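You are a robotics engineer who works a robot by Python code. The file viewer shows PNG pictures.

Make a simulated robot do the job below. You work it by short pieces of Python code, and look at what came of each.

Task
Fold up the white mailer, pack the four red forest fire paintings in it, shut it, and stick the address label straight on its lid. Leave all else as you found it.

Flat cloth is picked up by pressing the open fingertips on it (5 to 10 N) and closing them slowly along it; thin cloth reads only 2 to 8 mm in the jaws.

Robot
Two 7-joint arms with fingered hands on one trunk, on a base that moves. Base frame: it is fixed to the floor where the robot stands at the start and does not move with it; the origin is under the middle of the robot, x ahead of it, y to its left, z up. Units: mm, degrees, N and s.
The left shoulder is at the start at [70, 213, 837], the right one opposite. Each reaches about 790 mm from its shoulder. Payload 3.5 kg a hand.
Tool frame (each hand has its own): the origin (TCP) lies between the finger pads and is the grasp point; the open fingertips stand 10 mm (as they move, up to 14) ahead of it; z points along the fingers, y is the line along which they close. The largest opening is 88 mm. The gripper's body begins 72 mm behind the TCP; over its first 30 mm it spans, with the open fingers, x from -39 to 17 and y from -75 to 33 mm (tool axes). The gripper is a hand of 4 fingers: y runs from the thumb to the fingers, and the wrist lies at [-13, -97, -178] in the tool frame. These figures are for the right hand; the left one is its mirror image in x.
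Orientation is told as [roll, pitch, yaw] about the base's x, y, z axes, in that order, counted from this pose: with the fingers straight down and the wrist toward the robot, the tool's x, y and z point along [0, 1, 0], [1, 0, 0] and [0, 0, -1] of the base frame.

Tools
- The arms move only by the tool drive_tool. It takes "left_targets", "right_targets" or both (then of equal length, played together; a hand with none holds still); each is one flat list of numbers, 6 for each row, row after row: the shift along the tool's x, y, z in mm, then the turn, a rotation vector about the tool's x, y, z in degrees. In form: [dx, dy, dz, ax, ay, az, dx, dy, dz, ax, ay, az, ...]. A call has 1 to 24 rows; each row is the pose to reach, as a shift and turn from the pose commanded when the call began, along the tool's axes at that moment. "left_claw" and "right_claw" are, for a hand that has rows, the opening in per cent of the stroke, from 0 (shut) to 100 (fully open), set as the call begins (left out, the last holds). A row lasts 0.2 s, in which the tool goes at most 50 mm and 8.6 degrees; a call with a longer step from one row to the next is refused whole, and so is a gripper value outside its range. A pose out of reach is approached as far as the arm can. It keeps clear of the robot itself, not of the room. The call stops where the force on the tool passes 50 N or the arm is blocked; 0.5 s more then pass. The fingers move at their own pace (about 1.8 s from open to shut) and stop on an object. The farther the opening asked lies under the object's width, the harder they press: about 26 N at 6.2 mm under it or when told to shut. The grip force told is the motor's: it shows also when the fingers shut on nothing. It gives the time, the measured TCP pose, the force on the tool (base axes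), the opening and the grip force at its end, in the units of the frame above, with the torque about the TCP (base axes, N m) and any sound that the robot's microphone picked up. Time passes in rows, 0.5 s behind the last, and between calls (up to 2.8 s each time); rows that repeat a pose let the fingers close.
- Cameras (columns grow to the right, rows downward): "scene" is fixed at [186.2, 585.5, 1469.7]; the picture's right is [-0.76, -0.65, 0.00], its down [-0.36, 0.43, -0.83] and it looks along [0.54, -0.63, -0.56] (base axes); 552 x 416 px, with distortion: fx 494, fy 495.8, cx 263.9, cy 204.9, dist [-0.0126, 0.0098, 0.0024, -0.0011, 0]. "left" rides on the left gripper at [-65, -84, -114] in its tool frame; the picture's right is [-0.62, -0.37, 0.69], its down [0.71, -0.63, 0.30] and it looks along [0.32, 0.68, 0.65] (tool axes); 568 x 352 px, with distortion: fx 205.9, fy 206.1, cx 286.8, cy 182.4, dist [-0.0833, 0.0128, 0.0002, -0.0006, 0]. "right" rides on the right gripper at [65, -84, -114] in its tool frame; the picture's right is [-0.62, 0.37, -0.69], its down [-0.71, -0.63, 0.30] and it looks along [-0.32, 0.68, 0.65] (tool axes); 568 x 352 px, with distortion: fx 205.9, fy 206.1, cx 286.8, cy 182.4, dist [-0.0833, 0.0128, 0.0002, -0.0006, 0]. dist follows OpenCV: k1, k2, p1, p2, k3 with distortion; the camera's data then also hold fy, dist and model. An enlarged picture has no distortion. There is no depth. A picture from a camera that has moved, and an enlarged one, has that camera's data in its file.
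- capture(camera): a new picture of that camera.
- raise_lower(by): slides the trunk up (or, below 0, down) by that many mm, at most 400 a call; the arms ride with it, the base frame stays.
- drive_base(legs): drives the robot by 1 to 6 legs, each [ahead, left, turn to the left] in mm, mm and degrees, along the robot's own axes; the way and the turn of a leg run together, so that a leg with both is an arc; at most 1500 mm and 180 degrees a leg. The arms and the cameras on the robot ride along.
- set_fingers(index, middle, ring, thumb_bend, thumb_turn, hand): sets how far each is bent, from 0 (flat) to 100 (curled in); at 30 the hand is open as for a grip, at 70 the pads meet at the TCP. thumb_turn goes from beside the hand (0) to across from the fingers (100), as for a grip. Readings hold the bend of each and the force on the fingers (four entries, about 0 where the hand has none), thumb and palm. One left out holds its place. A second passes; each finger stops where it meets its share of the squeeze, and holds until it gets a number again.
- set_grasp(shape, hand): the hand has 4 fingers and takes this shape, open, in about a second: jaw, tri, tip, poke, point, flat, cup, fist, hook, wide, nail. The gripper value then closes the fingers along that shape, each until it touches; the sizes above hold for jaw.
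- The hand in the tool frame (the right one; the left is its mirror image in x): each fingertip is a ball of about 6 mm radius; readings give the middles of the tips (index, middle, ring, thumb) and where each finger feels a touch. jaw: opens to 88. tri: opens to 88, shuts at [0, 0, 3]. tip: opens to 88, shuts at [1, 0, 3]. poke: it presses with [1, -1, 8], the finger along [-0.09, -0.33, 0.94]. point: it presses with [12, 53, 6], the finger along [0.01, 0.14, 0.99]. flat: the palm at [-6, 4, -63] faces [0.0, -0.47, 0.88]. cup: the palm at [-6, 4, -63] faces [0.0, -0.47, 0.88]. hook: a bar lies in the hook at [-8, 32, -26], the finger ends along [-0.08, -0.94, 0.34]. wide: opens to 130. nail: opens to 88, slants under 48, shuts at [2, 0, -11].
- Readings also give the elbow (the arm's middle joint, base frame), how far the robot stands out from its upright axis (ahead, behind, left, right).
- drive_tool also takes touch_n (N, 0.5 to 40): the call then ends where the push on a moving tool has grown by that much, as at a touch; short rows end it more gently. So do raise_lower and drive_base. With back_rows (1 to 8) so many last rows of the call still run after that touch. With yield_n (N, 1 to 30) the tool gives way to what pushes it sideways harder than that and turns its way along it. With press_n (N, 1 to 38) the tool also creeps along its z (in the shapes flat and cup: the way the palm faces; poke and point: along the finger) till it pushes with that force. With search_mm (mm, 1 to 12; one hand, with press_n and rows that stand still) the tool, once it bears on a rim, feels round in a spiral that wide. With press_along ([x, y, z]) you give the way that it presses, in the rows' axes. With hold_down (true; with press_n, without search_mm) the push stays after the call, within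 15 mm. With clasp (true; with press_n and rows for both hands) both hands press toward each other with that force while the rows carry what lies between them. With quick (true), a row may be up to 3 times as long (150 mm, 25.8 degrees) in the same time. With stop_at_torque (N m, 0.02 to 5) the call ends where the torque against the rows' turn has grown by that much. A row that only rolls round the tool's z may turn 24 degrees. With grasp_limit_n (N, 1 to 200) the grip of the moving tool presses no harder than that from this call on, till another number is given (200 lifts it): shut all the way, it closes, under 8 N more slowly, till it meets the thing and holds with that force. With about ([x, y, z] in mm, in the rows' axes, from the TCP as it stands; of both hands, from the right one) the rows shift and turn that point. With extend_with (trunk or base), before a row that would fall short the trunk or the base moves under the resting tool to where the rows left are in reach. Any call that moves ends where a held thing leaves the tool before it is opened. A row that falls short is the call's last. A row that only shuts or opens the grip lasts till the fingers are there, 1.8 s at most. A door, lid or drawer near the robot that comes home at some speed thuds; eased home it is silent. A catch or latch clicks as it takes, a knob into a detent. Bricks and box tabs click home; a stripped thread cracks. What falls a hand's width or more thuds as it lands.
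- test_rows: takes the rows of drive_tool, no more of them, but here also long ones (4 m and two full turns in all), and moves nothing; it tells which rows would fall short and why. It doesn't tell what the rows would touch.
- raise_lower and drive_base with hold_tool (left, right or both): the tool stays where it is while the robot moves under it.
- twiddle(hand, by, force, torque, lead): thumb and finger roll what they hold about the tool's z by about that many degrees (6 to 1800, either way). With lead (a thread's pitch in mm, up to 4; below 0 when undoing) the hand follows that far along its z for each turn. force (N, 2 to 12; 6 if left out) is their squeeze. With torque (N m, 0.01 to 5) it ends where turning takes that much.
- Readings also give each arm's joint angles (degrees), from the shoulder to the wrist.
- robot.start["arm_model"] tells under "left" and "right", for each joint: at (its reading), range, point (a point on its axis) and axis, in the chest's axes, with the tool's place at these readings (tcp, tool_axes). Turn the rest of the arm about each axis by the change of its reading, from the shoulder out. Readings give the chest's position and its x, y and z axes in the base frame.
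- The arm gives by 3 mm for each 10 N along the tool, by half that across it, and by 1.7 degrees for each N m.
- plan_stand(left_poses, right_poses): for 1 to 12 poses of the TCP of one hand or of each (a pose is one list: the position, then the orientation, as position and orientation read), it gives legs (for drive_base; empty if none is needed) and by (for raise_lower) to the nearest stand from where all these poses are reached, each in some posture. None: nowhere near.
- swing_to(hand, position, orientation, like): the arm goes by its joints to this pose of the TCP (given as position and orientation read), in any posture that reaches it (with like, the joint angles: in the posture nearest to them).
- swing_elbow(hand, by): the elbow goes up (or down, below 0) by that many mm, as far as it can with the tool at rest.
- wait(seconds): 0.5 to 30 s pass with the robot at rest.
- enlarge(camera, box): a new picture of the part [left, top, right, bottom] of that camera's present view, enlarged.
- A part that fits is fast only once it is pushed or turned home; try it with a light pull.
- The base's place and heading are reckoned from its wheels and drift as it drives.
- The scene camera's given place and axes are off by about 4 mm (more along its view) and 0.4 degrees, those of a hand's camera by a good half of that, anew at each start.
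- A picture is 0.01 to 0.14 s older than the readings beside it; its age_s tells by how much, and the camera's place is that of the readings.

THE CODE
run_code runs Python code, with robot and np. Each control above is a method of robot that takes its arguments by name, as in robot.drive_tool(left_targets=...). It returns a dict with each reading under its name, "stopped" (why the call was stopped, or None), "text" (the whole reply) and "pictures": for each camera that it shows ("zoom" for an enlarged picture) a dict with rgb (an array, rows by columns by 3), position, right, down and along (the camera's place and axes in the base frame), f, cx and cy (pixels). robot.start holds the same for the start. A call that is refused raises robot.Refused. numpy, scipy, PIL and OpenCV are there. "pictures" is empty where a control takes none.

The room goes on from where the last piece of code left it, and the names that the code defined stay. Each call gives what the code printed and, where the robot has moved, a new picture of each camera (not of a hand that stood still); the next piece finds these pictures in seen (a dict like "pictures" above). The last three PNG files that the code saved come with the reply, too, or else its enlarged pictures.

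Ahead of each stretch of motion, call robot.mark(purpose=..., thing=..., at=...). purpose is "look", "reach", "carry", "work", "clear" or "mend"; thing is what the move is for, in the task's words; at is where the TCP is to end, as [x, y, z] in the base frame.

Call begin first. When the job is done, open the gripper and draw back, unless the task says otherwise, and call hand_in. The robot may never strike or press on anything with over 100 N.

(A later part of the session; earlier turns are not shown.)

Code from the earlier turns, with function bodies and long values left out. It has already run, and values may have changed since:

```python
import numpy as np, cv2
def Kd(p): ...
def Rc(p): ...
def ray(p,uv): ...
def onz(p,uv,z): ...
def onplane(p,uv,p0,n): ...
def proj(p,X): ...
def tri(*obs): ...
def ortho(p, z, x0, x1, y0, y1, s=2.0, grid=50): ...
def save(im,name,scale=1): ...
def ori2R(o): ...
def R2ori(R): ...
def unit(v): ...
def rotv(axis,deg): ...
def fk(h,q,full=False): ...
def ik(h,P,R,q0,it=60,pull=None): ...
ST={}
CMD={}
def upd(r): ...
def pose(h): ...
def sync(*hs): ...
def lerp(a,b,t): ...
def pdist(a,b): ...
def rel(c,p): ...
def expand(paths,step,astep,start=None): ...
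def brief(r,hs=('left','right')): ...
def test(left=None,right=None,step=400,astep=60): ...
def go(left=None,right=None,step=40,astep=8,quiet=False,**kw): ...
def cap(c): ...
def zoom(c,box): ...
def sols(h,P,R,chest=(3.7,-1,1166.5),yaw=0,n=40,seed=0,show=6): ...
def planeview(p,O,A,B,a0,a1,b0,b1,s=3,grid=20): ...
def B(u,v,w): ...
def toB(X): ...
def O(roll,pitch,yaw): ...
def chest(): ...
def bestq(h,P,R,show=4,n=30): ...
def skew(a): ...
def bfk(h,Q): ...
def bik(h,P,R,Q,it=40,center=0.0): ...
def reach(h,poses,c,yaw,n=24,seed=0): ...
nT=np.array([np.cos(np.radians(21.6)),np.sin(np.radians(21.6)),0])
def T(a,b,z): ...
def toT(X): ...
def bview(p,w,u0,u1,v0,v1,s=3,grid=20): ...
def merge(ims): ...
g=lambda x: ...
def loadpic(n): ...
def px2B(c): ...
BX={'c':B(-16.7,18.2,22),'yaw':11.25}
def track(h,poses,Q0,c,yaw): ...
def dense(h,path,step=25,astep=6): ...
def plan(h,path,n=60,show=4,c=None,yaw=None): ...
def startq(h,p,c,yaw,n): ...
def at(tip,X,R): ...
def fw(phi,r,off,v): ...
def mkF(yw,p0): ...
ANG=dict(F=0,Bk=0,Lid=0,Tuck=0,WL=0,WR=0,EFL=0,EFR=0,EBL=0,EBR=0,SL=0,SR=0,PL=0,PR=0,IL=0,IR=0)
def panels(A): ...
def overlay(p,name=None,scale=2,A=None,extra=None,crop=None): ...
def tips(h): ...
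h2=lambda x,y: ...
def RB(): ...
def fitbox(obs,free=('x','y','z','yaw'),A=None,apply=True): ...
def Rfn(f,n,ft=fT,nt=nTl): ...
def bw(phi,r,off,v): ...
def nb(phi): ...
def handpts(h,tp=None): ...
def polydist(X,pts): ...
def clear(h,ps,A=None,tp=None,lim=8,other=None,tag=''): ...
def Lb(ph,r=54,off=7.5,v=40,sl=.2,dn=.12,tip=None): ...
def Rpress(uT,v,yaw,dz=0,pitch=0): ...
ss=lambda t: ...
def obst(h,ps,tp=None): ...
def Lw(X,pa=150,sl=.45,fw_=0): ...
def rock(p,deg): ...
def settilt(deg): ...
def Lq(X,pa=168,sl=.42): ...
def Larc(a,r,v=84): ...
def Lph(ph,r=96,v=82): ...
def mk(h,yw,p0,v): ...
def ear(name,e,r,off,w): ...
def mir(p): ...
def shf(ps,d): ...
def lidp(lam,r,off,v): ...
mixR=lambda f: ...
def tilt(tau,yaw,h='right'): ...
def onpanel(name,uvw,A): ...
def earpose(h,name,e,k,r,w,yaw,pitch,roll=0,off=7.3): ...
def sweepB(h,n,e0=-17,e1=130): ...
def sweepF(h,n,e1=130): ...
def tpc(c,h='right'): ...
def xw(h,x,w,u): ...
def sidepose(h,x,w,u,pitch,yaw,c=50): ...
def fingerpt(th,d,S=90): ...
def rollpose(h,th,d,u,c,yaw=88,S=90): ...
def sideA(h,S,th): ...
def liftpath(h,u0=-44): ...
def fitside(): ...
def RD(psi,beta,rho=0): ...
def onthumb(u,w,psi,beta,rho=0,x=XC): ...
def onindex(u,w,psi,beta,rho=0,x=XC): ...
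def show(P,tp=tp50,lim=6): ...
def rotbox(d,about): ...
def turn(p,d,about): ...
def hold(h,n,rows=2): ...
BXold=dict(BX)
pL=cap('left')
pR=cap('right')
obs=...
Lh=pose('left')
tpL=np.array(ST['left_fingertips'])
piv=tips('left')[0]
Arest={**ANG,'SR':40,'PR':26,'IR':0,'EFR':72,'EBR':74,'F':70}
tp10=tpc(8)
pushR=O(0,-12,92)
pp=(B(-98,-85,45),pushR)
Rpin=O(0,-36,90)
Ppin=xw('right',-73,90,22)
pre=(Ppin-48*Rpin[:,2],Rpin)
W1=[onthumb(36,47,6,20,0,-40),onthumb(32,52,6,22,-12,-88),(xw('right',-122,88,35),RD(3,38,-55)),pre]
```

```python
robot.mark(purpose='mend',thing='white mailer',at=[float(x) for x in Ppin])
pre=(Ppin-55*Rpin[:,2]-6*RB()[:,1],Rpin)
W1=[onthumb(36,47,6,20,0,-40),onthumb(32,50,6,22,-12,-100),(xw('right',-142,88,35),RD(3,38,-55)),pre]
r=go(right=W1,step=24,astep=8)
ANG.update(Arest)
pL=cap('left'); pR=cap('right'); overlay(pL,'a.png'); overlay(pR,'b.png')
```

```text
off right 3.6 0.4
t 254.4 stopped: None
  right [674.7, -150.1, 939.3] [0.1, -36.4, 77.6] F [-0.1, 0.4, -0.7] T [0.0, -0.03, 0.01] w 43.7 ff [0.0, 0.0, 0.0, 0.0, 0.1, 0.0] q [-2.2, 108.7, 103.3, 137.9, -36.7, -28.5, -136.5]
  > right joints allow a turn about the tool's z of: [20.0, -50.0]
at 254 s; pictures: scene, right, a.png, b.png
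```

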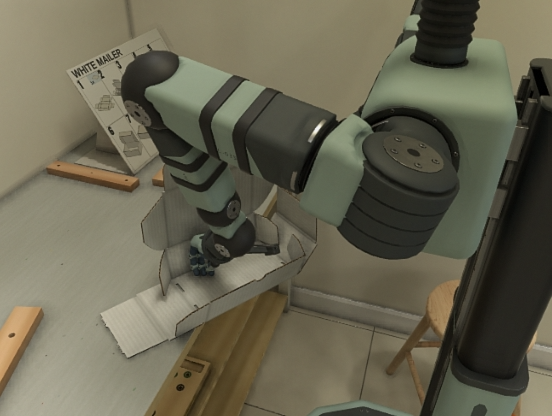

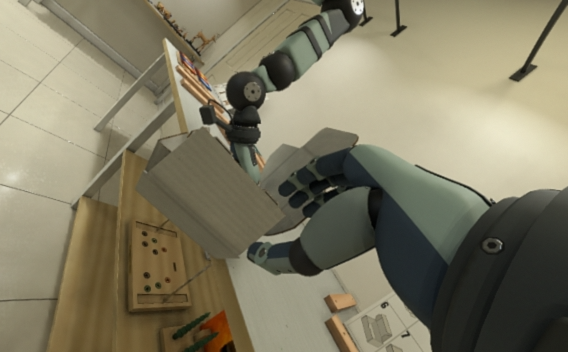

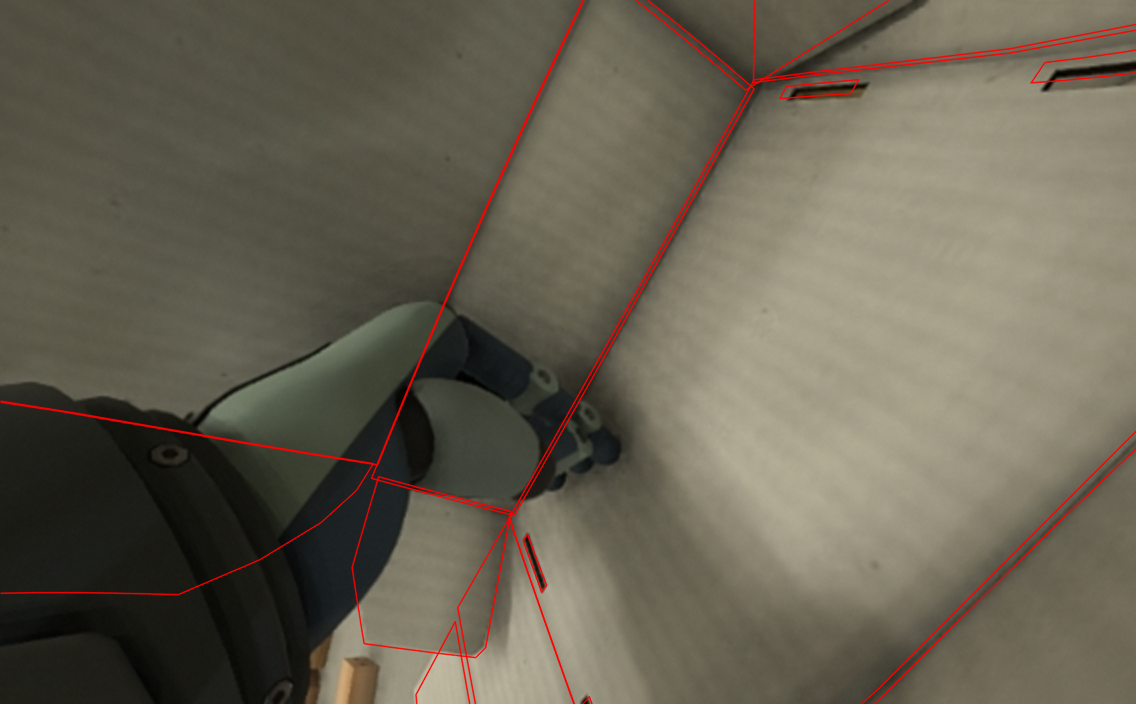

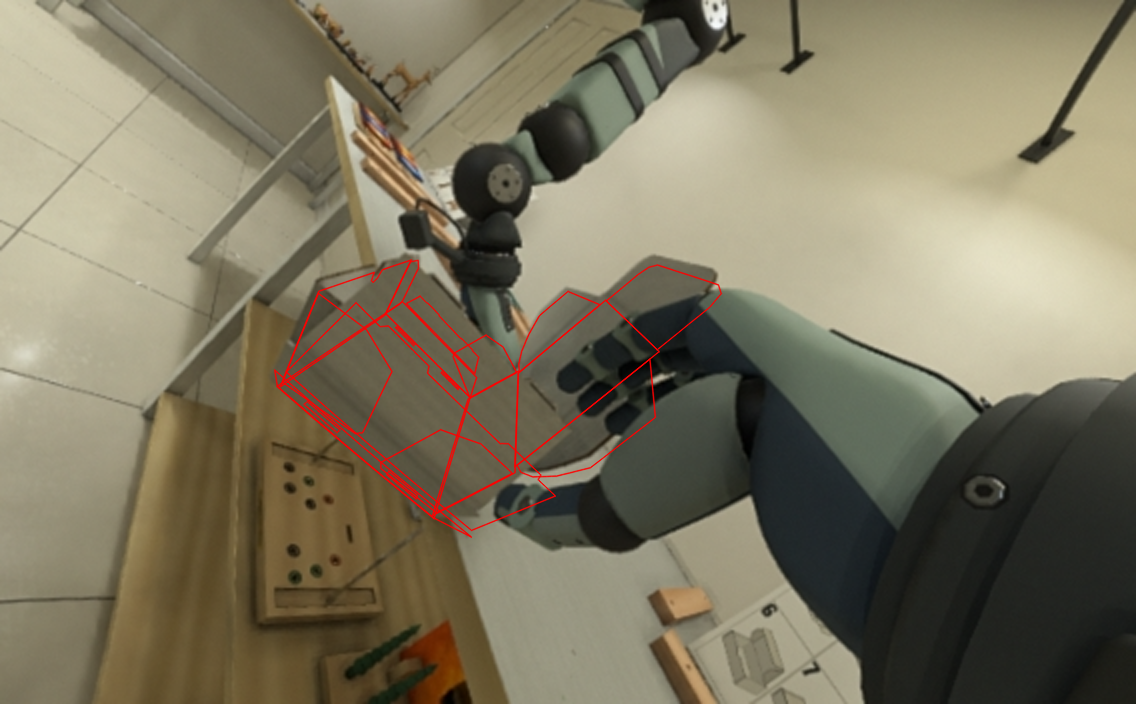

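```python
obs=[(pL,'floor',(48.5,-101,0),h2(792,94)),(pL,'floor',(21.5,-101,0),h2(866,89)),(pL,'floor',(-21.5,-101,0),h2(1048,79)),(pL,'floor',(48.5,101,0),h2(527,537)),(pL,'floor',(21.5,101,0),h2(543,588)),(pL,'floor',(-21.5,101,0),h2(586,699)),
(pR,'IR',(60.5,-249,-2.7),h2(571,436)),(pR,'IR',(-60.5,-249,-2.7),h2(397,258)),(pR,'SR',(67.5,-176.3,-2.7),h2(477,515)),(pR,'SR',(-67.5,-176.3,-2.7),h2(292,340))]
fitbox(obs,free=('x','y','yaw','SR','PR'))
overlay(pR,'b.png')
tipm=toB(onpanel('IR',(22,-249,-1.3),ANG)); pm=toB(onpanel('IR',(22,-227,-1.3),ANG)); print(tipm,pm,toB(pose('right')[0]),toB(tips('right')).round())
```

```text
{'x': 695.3, 'y': 70.4, 'yaw': -13.5, 'SR': 53.3, 'PR': 30.2} res [0.9 0.6 1.3 1.1 0.1 1.1 1.8 1.1 1.6 1.6]
[  22.         -156.79170604  126.12706362] [  22.         -154.30534697  104.26801472] [  31.36687278 -219.18726032  136.50001   ] [[  25. -195.  151.]
 [  40. -195.  151.]
 [  54. -196.  153.]
 [  31. -241.  118.]]
at 254 s; pictures: b.png
```

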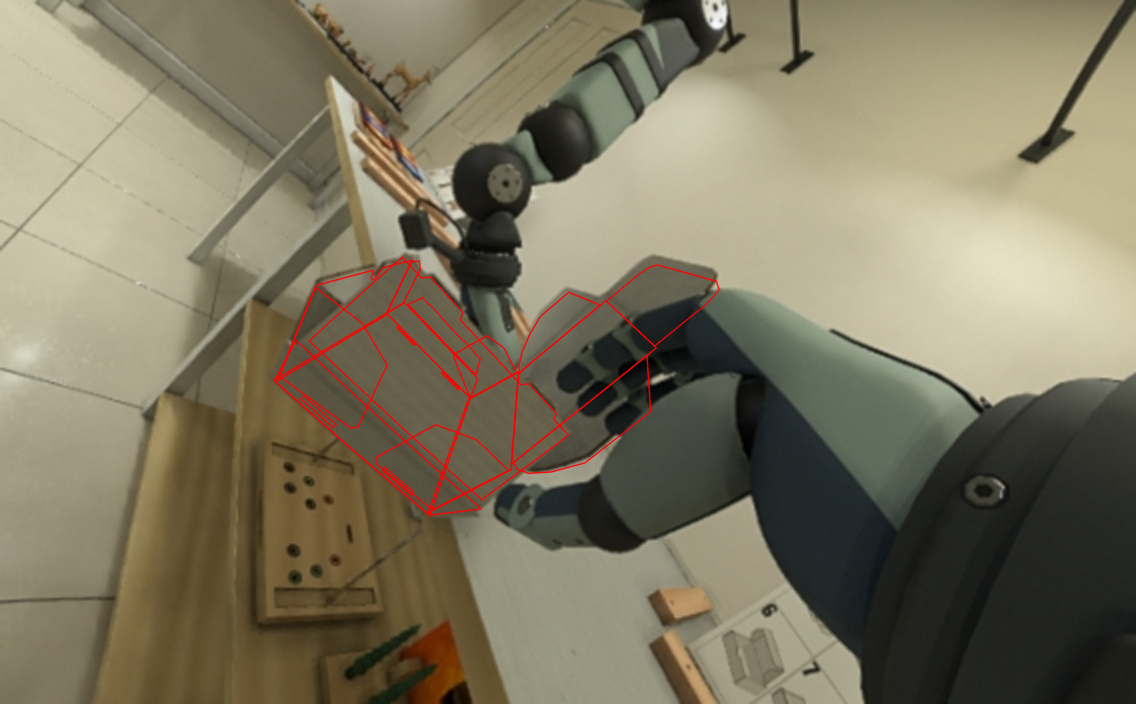

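```python
sync('right')
Rpin=O(0,-20,90); Ppin=B(12,-155.5,108)
W=[(B(20,-190,140),O(0,-30,90)),(B(13,-166,134),O(0,-22,90)),(Ppin,Rpin)]
for p in dense('right',[CMD['right']]+W,10,10)[1:]: clear('right',p,tp=tpc(50),lim=8,other=(Lh,tpL),tag='%s'%(toB(p[0]).round()))
piv=tips('left')[0]
t=test(right=W+[turn((Ppin,Rpin),d,piv) for d in (12,24,36)])
if 'every row' in t['text']:
    r=go(right=W,step=18,astep=6,quiet=True); print(r['stopped'])
    r=go(right=[CMD['right']],right_claw=0)
    print(ST['right_fingertips'],toB(tips('right')).round(1))
    pR=cap('right'); overlay(pR,'b.png')
```

```text
[  29. -212.  137.] {}
[  26. -205.  138.] {}
[  23. -197.  139.] {}
[  20. -190.  140.] {}
[  18. -182.  138.] {}
[  15. -174.  136.] {}
[  13. -166.  134.] {}
[  13. -163.  125.] {}
[  12. -159.  117.] {}
[  12. -156.  108.] {}
right hand would fall short: row 1, 2, 3 (row 1: joint 4 at its end (1 is at the shoulder); short by 11.0 mm and 2.0 degrees; another posture of the arm reaches the last pose; with extend_with the robot looks for a place from which the rows are in reach)
right fingertips at the last pose, as now bent (base frame): [[771.0, -61.0, 917.0], [784.0, -56.0, 917.0], [797.0, -50.0, 920.0], [796.0, -109.0, 899.0]]
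at 254 s; pictures: scene
```

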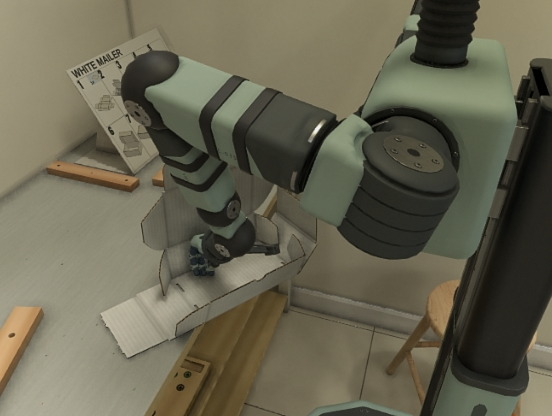

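```python
Rpin=O(0,-40,90); Ppin=B(22,-166,105)
W=[(B(26,-190,134),O(0,-40,90)),(B(22,-167,124),O(0,-40,90)),(Ppin,Rpin)]
for p in dense('right',[CMD['right']]+W,10,10)[1:]: clear('right',p,tp=tpc(50),lim=8,other=(Lh,tpL),tag='%s'%(toB(p[0]).round()))
t=test(right=W+[turn((Ppin,Rpin),d,piv) for d in (12,24,36)])
if 'every row' in t['text']:
    r=go(right=W,step=16,astep=6,quiet=True); print(r['stopped'])
    r=go(right=[CMD['right']],right_claw=0)
    print(ST['right_fingertips'],toB(tips('right')).round(1))
    pR=cap('right'); overlay(pR,'b.png')
```

```text
[  30. -209.  136.] {}
[  28. -200.  135.] {}
[  26. -190.  134.] {}
[  25. -182.  131.] {}
[  23. -175.  127.] {}
[  22. -167.  124.] {}
[  22. -167.  114.] {'IR:ring2': 6, 'IR:index2': 7, 'IR:middle2': 7}
[  22. -166.  105.] {'IR:index2': 2, 'IR:ring2': 3, 'IR:middle2': 5}
every row is in reach
right fingertips at the last pose, as now bent (base frame): [[786.0, -71.0, 923.0], [799.0, -65.0, 923.0], [812.0, -61.0, 926.0], [807.0, -110.0, 888.0]]
None
t 258.3 stopped: None
  right [676.7, -97.6, 909.8] [0.2, -39.4, 76.4] F [-1.1, -4.3, 4.5] T [-0.18, 0.01, 0.08] w 0.5 ff [14.0, 5.0, 4.2, 0.0, 26.0, 0.0] q [1.3, 93.6, 105.7, 135.8, -30.1, -18.9, -141.3]
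  > left_mean force: [0.98, 3.22, 11.55]
  > right_mean force: [-0.1, -0.95, 0.93]
  > right_touch: [[4.9, -2.6, 0.8], [-11.2, -2.2, 0.2], [-22.4, -1.4, -1.0], [0.4, -5.7, 3.1]]
  > right joints allow a turn about the tool's z of: [30.0, -50.0]
[[5.3, 0.7, 2.9], [-10.6, 2.4, 1.8], [-23.1, 2.1, 0.0], [-0.6, -9.5, 0.7]] [[  15.8 -165.3  105.2]
 [  31.7 -164.7  107.1]
 [  44.2 -166.   108.3]
 [  21.7 -174.6  100.4]]
at 258 s; pictures: scene, right, b.png
```

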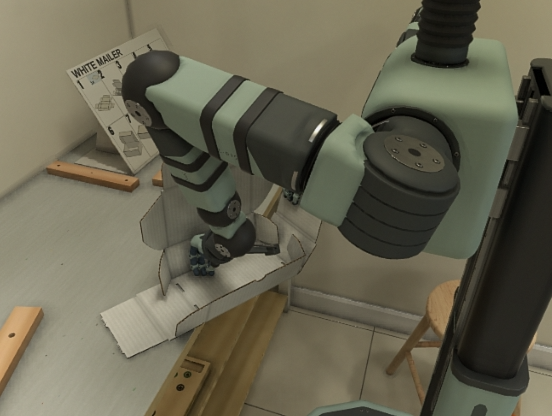

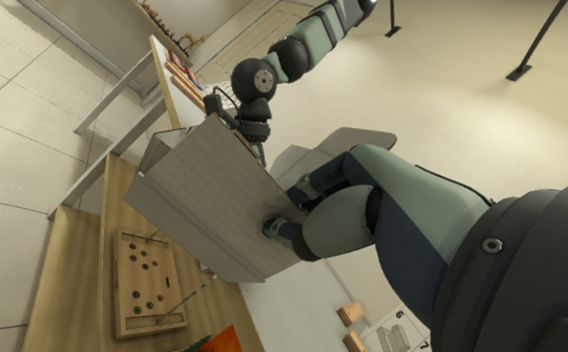

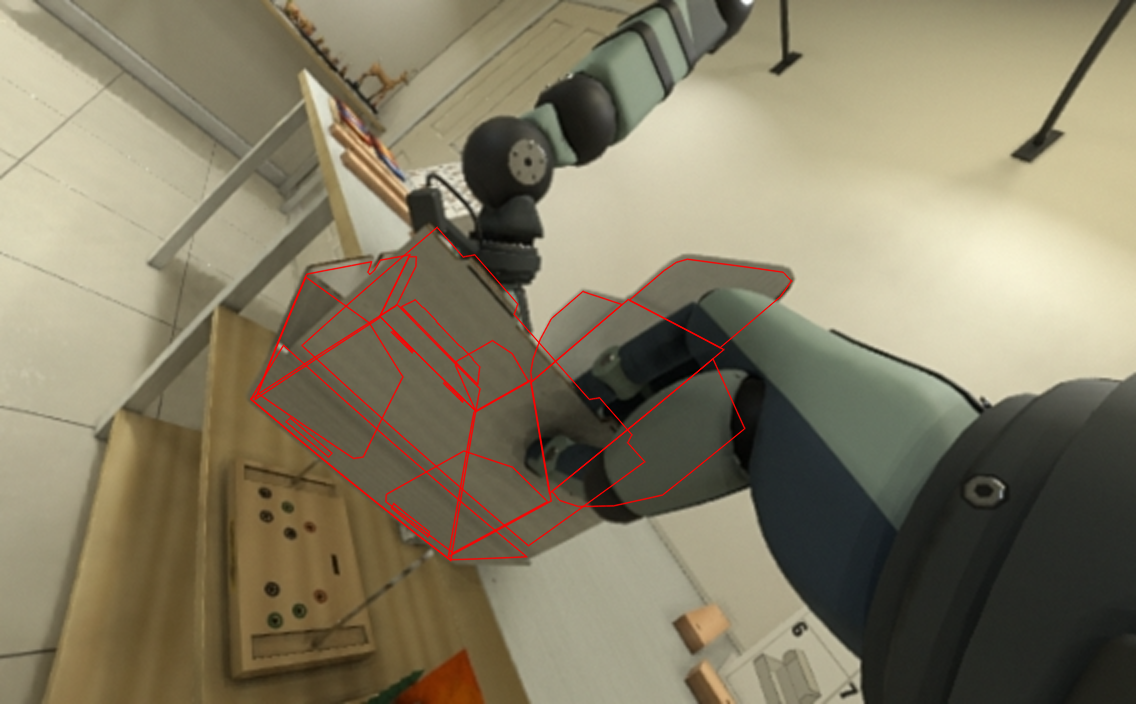

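```python
robot.mark(purpose='mend',thing='white mailer',at=[float(x) for x in turn((Ppin,Rpin),36,piv)[0]])
piv=tips('left')[0]; p0=(CMD['right'][0]-2.5*CMD['right'][1][:,2],CMD['right'][1])
r=go(right=[turn(p0,d,piv) for d in (2,6,11,16,21,26,31,35,37)],step=24)
rotbox(35,piv)
print((RB().T@np.array(ST['right_contact_force'])).round(1),ST['left_contact_force'])
pL=cap('left'); pR=cap('right'); overlay(pL,'a.png'); overlay(pR,'b.png')
```

```text
off right 3.1 0.7
t 260.6 stopped: None
  right [802.5, -92.5, 908.7] [0.2, -39.4, 113.2] F [-2.2, -3.0, 2.0] T [-0.07, -0.1, 0.12] w 0.0 ff [12.1, 6.9, 5.6, 0.0, 25.8, 0.1] q [47.9, 67.7, 112.7, 88.9, 46.3, -58.9, -153.8]
  > right_touch: [[4.6, -1.9, 2.0], [-11.1, -2.4, -0.1], [-21.2, -0.8, -1.2], [-0.4, -5.4, 2.7]]
  > right joints allow a turn about the tool's z of: [340.0, -10.0]
[-3.1 -2.   2. ] [3.0, 2.8, 9.6]
at 261 s; pictures: scene, right, a.png, b.png
```

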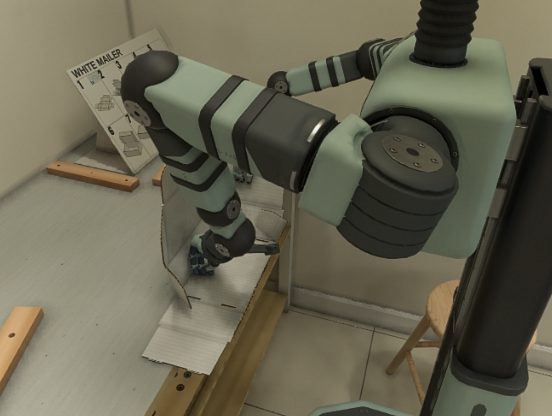

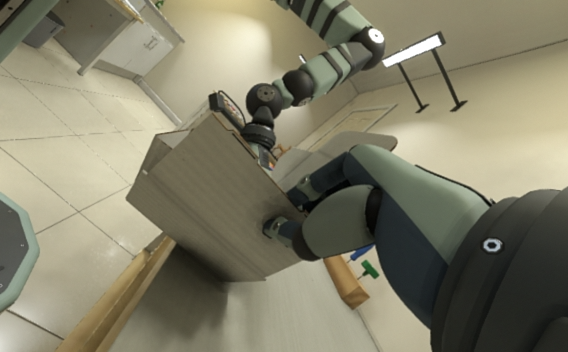

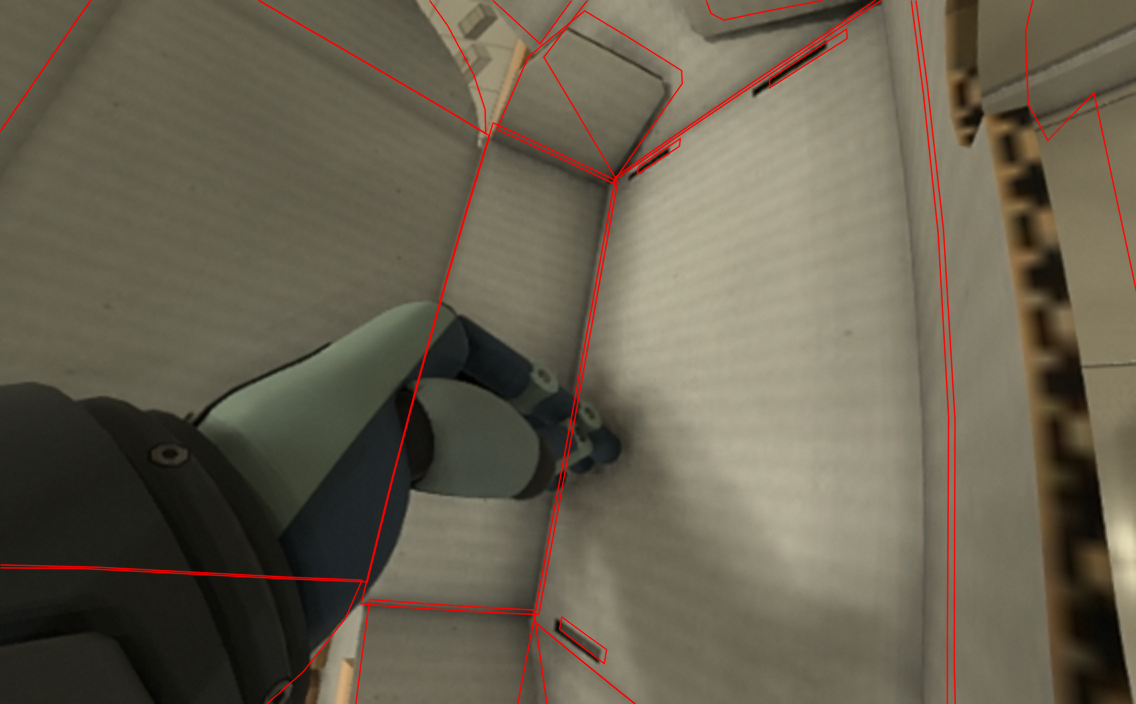

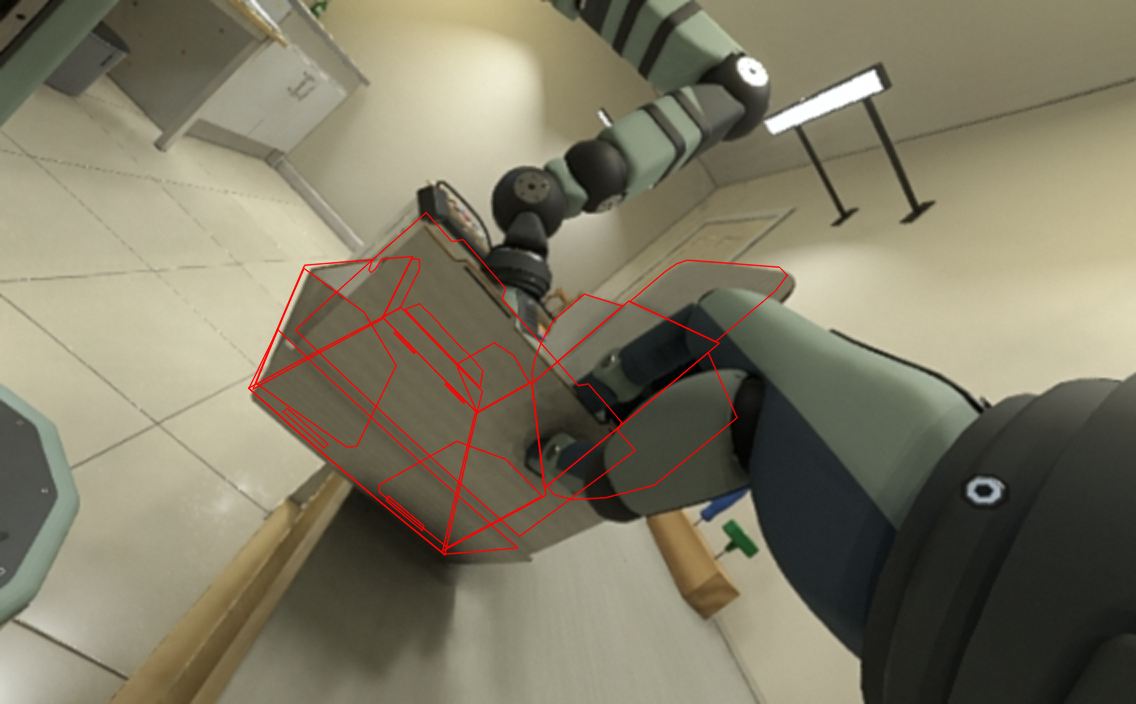

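```python
obs=[(pL,'floor',(48.5,-101,0),h2(630,176)),(pL,'floor',(21.5,-101,0),h2(668,152)),(pL,'floor',(-21.5,-101,0),h2(754,92)),(pL,'floor',(-48.5,-101,0),h2(826,46)),(pL,'floor',(48.5,101,0),h2(556,626)),(pL,'floor',(21.5,101,0),h2(600,657)),
(pL,'EBR',(118,-166),h2(569,30)),(pL,'EBR',(73,-166),h2(664,79)),(pL,'Bk',(135.5,-104.5),h2(483,146)),(pL,'EFR',(-73,-166),h2(695,30)),(pL,'F',[(-135,-104.5,-1.3),(-135,104.5,-1.3)],h2(1067,400)),(pL,'F',[(-135,-104.5,-1.3),(-135,104.5,-1.3)],h2(1092,650))]
fitbox(obs,free=('x','y','yaw','Bk','EBR','EFR','F'))
print(toT(BX['c']),toB(pose('right')[0]),toB(pose('left')[0]))
sync(); CMD['left']=(CMD['left'][0]-[0,0,3],CMD['left'][1])
dS=768-toT(BX['c'])[0]; sh=dS*nT if len(nT)==3 else dS*np.r_[nT,0]; print(dS,sh)
pr=CMD['right']; pl=CMD['left']
Lp=[(pl[0]+[0,0,16],pl[1]),(B(15,34,60),O(0,-3,-32)),(B(5,24,100),O(0,0,-8))]
Rp=[pr,(pr[0]+.45*sh,pr[1]),(pr[0]+sh,pr[1])]
c0=BX['c'].copy()
for f,a,b in zip((0,.45,1),Lp,Rp):
    BX['c']=c0+f*sh; clear('left',a,lim=12,other=(b,None),tag=str(toB(a[0]).round()))
Lpin=(B(-68.5,20,13),O(0,0,0)); Lpre=(B(-82,20,60),O(0,0,0))
clear('left',Lpre,tp=tpc(100,'left'),lim=12); clear('left',(B(-82,20,14),O(0,0,0)),tp=tpc(70,'left'),lim=12); clear('left',Lpin,A={**ANG,'F':90},tp=tpc(2,'left'),lim=12)
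t=test(left=Lp+[Lpre,Lpin],right=Rp)
BX['c']=c0
```

```text
{'x': 720.0, 'y': 56.8, 'yaw': 22.8, 'Bk': 76.6, 'EBR': 74.0, 'EFR': 71.9, 'F': 71.2} res [1.9 0.1 0.8 0.1 0.3 0.4 1.9 0.6 3.3 0.6 0.1 0.3]
[ 690.34859756 -212.28559632  802.79999   ] [  18.0862452  -169.56900894  105.90001   ] [33.13843512 30.0366813   7.50001   ]
77.65140243851204 [72.19844808 28.58538779  0.        ]
[33. 30. 21.] {}
[-20.  35.  60.] {}
[-73.  26. 100.] {}
 {}
 {'floor:index2': 5, 'floor:middle2': 5, 'F:thumb1': 5, 'floor:ring2': 8, 'table:index2': 8}
 {'F:index2': -2, 'F:ring2': -2, 'F:middle2': -1, 'F:thumb2': 2, 'floor:index2': 4, 'floor:middle2': 4, 'F:thumb1': 4, 'F:index1': 5, 'floor:ring2': 7, 'table:index2': 7, 'floor:thumb2': 8}
every row is in reach
left fingertips at the last pose, as now bent (base frame): [[714.0, 70.0, 815.0], [715.0, 84.0, 813.0], [711.0, 98.0, 815.0], [724.0, 79.0, 816.0]]
right fingertips at the last pose, as now bent (base frame): [[871.0, -61.0, 908.0], [885.0, -55.0, 910.0], [896.0, -51.0, 910.0], [879.0, -68.0, 903.0]]
at 261 s; pictures: scene
```

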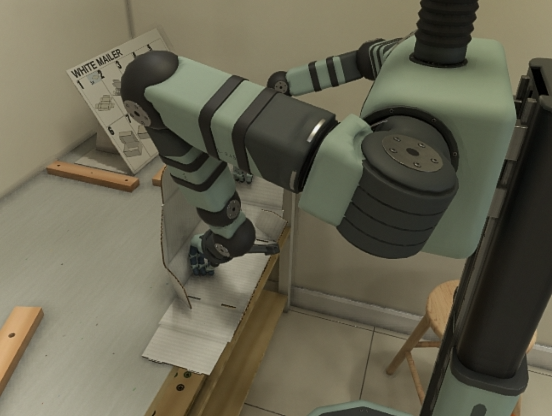

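```python
robot.mark(purpose='mend',thing='white mailer',at=[float(x) for x in Rp[-1][0]])
r=go(left=Lp,right=Rp,step=[8,14,14],astep=6)
BX['c']=c0+sh
r=go(left=[(B(-80,22,96),O(0,0,-2))]*5,left_claw=100,step=10)
print(ST['left_fingertips'])
pL=cap('left'); pR=cap('right'); overlay(pL,'a.png'); overlay(pR,'b.png')
```

```text
t 263.9 stopped: None
  left [713.5, 79.2, 902.4] [0.3, 0.5, 14.6] F [-0.3, 0.9, 0.4] T [0.03, 0.03, 0.02] w 0.0 ff [0.0, 0.0, 0.0, 0.0, 0.0, 0.1] q [117.2, -15.4, 55.6, 123.3, 64.3, 27.4, 39.7]
  right [876.7, -62.1, 909.3] [0.4, -39.9, 113.2] F [-0.1, 0.8, -0.6] T [-0.03, -0.01, 0.03] w 0.0 ff [13.9, 5.6, 3.0, 0.1, 22.8, 0.0] q [67.4, 54.1, 93.5, 66.4, 47.1, -69.0, -155.3]
  > right_touch: [[6.0, -0.1, 3.1], [-5.7, -2.6, 0.0], [-21.8, -4.7, -2.2], [0.9, -5.4, 2.2]]
  > left joints allow a turn about the tool's z of: [180.0, -10.0]
  > right joints allow a turn about the tool's z of: [340.0, -120.0]
  off left 3.3 0.6
t 265.1 stopped: None
  left [707.3, 72.8, 897.8] [0.5, 0.2, 20.5] F [0.3, -0.1, 0.3] T [-0.01, 0.02, 0.0] w 82.9 ff [0.0, 0.0, 0.0, 0.1, 0.0, 0.0] q [116.6, -20.0, 56.6, 121.6, 68.8, 23.7, 49.2]
  > left_mean force: [0.09, -0.14, -0.14]
  > right_mean force: [-0.31, -0.06, -0.33]
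  > right_touch: [[5.6, -1.1, 3.4], [-7.9, -2.7, -0.3], [-22.0, -5.7, -1.8], [0.1, -5.1, 1.4]]
  > left joints allow a turn about the tool's z of: [180.0, 0.0]
[[-5.1, 48.8, 1.6], [9.0, 49.8, 2.9], [22.4, 50.2, -0.1], [0.3, -49.8, 1.2]]
at 265 s; pictures: scene, right, left, a.png, b.png
```

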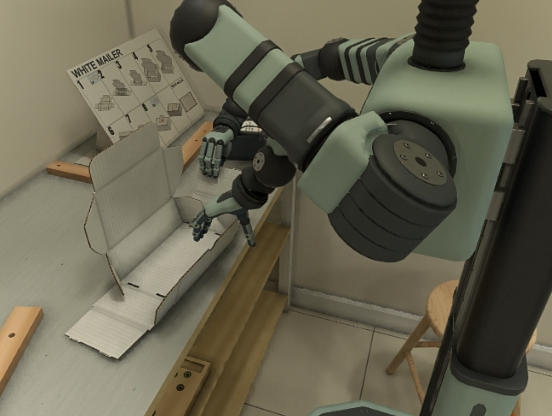

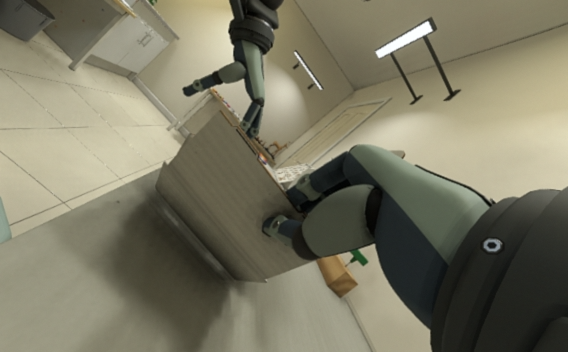

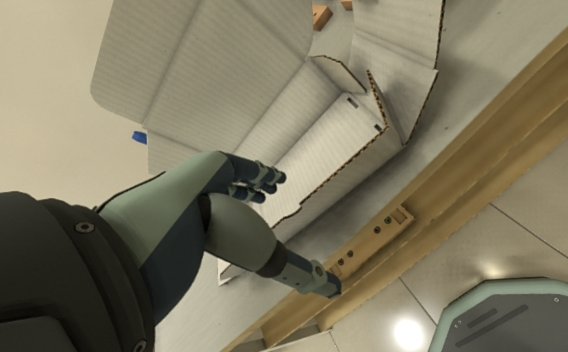

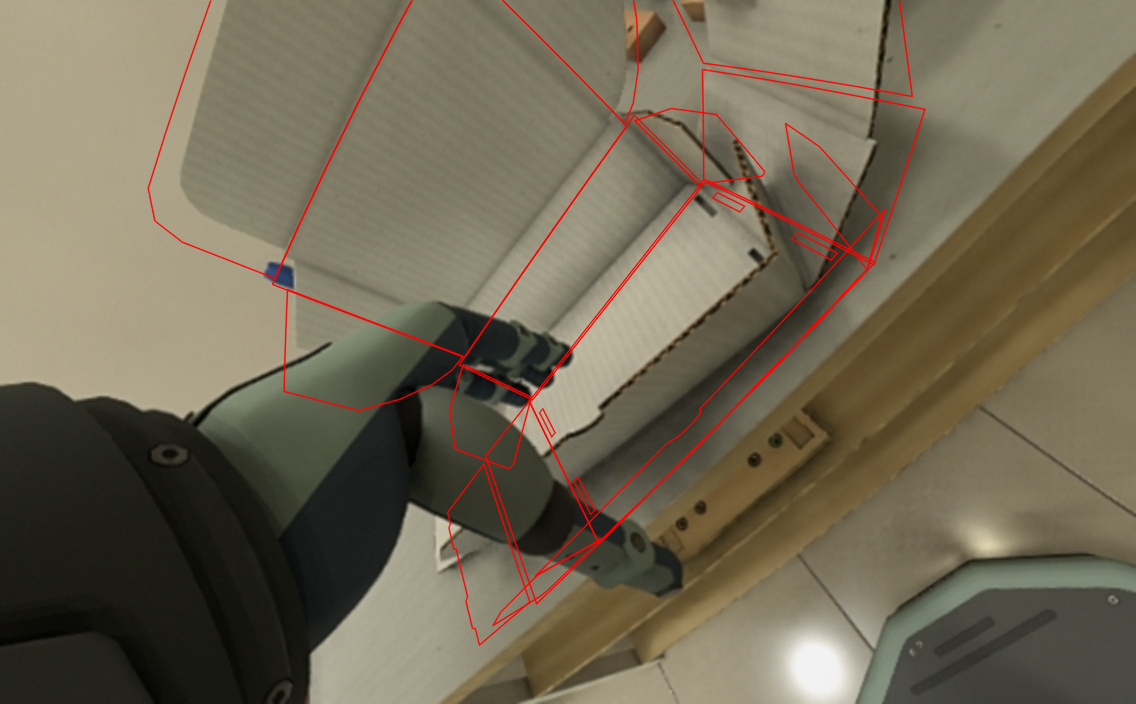

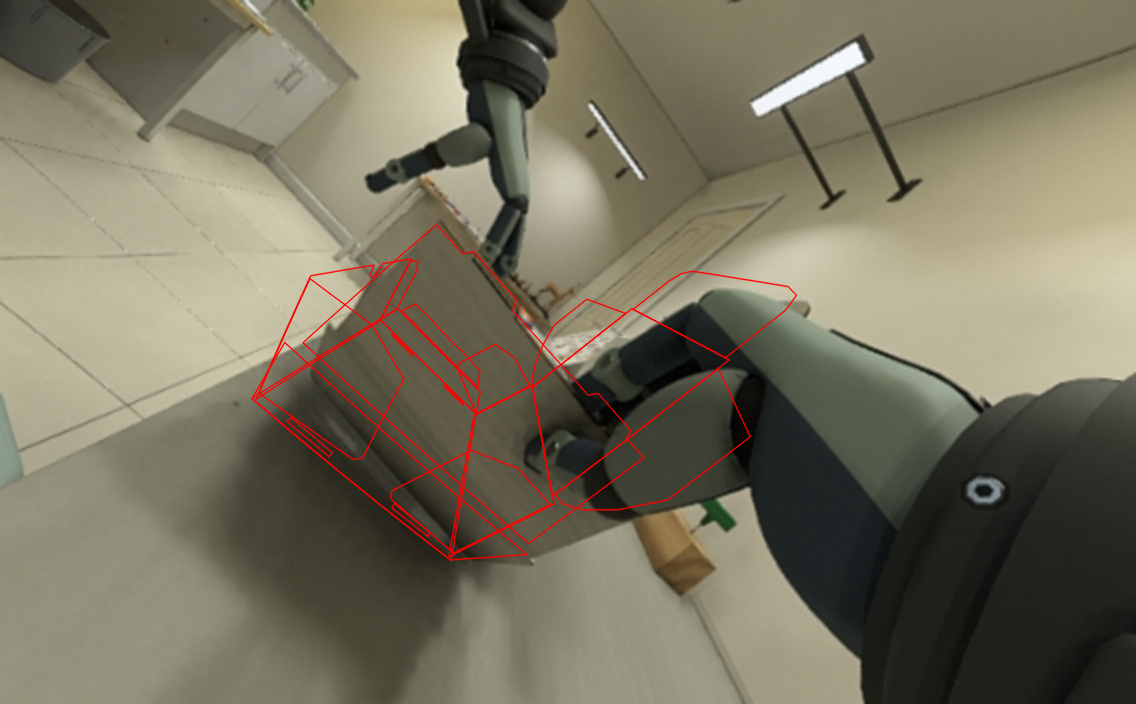

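```python
zL=zoom('left',(290,30,460,170)); save(zL['rgb'],'c.png',2)
pS=cap('scene')
obs=[(pL,'floor',(48.5,-101,0),h2(697,197)),(pL,'floor',(21.5,-101,0),h2(714,214)),(pL,'floor',(-21.5,-101,0),h2(751,250)),(pL,'F',(-135,-104.5,-1.3),h2(776,253)),(pL,'floor',(-68,-106,-1),h2(808,290)),
(pL,'F',(-135,-10,-1.3),h2(600,408)),(pL,'F',(-135,10,-1.3),h2(545,455)),(pL,'SR',(-67.5,-176.3,-1),h2(875,143)),(pL,'Bk',(135.5,-104.5),h2(620,115)),(pL,'Lid',(265,96.8),h2(295,260)),(pL,'IL',(-60.5,249),h2(440,570))]
d=fitbox(obs,free=('x','y','z','yaw','roll','pitch','F','SR','Bk','Lid'),apply=False)
d=fitbox(obs,free=('x','y','yaw','F','SR','Bk','Lid'))
overlay(pL,'a.png'); overlay(pS,'b.png',scale=3,crop=(50,110,320,376))
```

```text
{'x': 808.4, 'y': 109.2, 'z': 811.8, 'yaw': 11.4, 'roll': -2.2, 'pitch': 6.7, 'F': 66.1, 'SR': 40.9, 'Bk': 68.6, 'Lid': 30.6} res [0.8 1.2 0.9 1.9 1.7 6.6 8.6 2.9 1.8 0.  1.5]
{'x': 816.4, 'y': 113.5, 'yaw': 12.6, 'F': 74.5, 'SR': 43.8, 'Bk': 60.3, 'Lid': 38.1} res [ 3.7  3.4  3.4  3.1  4.9  3.9 21.   8.3  2.3  0.   4. ]
at 265 s; pictures: c.png, a.png, b.png
```

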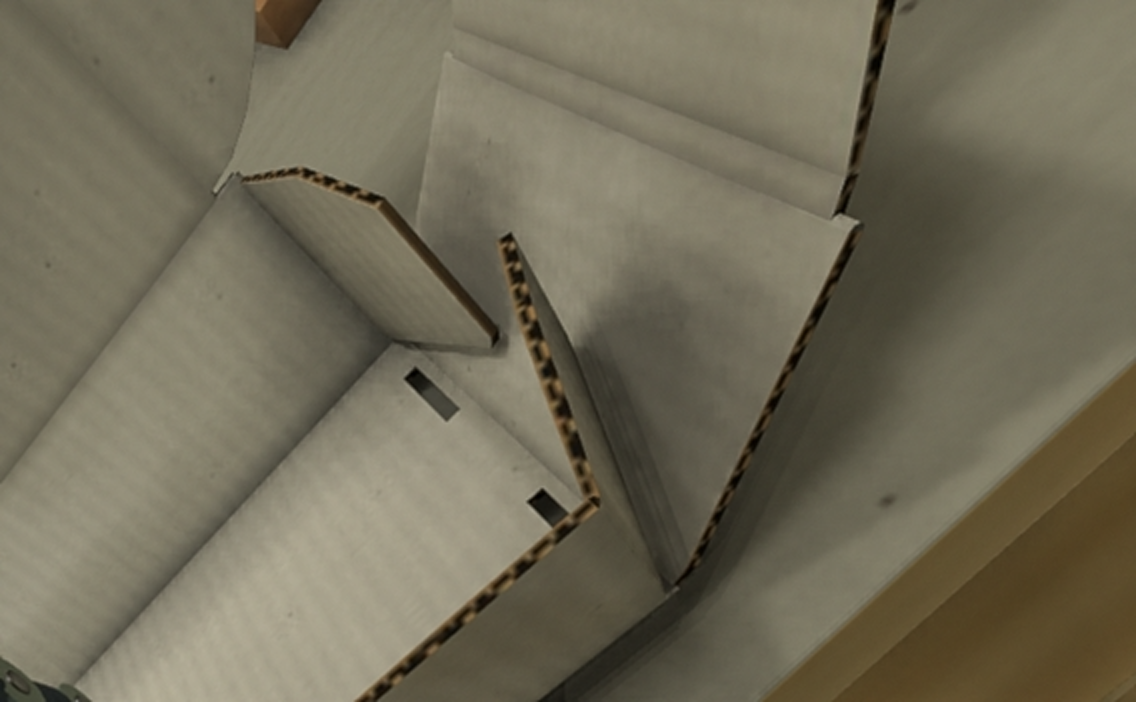

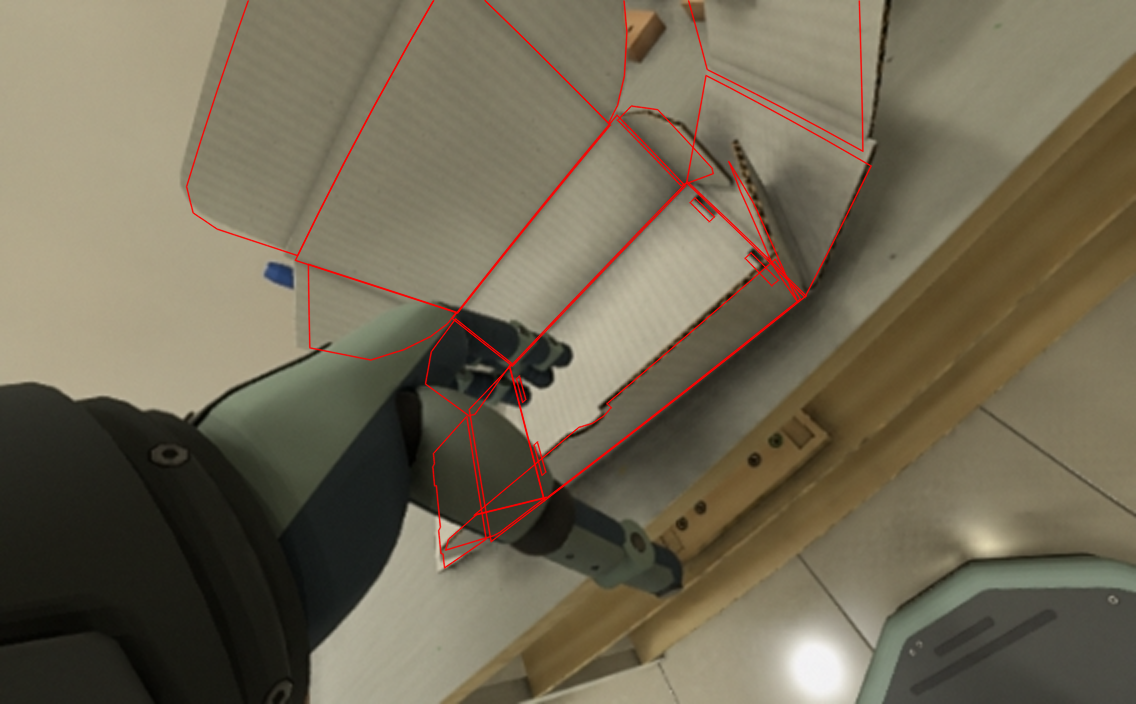

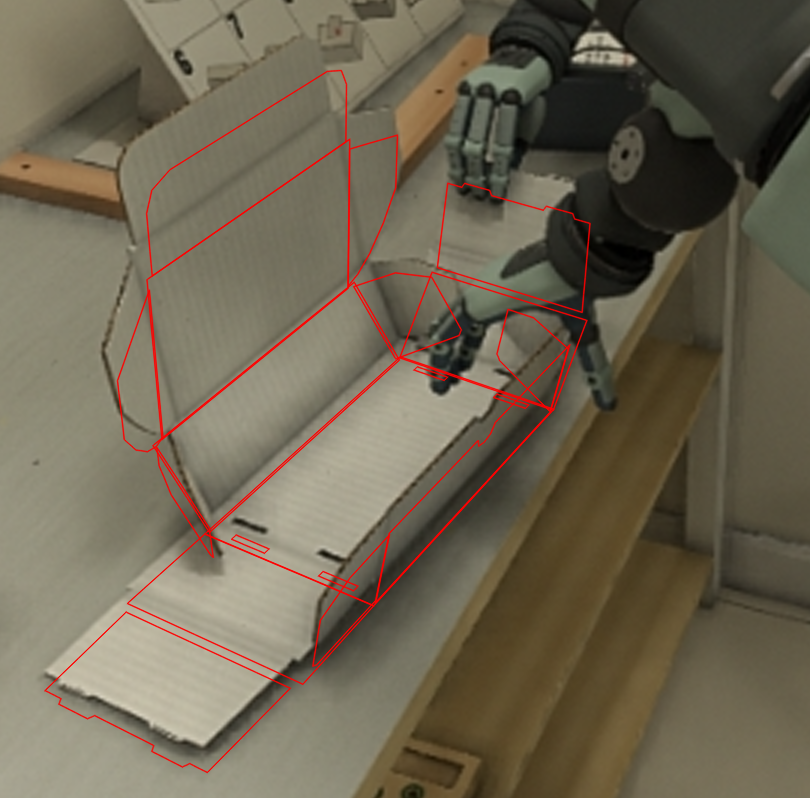

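```python
robot.mark(purpose='clear',thing='white mailer',at=[float(x) for x in CMD['right'][0]-55*CMD['right'][1][:,2]])
p=CMD['right']
r=go(right=[(p[0]+[0,0,-9],p[1])],step=5,quiet=True); print(r['stopped'],ST['right_contact_force'])
p=CMD['right']
r=go(right=[p,p,p,(p[0]-25*p[1][:,2]+[0,0,8],p[1]),(p[0]-60*p[1][:,2]+[0,0,4],p[1])],right_claw=50,step=14)
pL=cap('left'); pR=cap('right'); pS=cap('scene'); overlay(pL,'a.png'); overlay(pR,'b.png')
```

```text
None [0.0, 0.5, 0.0]
t 269.4 stopped: None
  right [891.4, -97.8, 950.4] [0.4, -39.9, 113.1] F [0.6, 0.1, 0.1] T [0.01, -0.02, -0.02] w 42.6 ff [0.0, 0.1, 0.0, 0.1, 0.0, 0.1] q [77.9, 58.3, 82.9, 66.5, 43.8, -76.2, -151.3]
  > right joints allow a turn about the tool's z of: [350.0, -120.0]
at 269 s; pictures: scene, right, a.png, b.png
```

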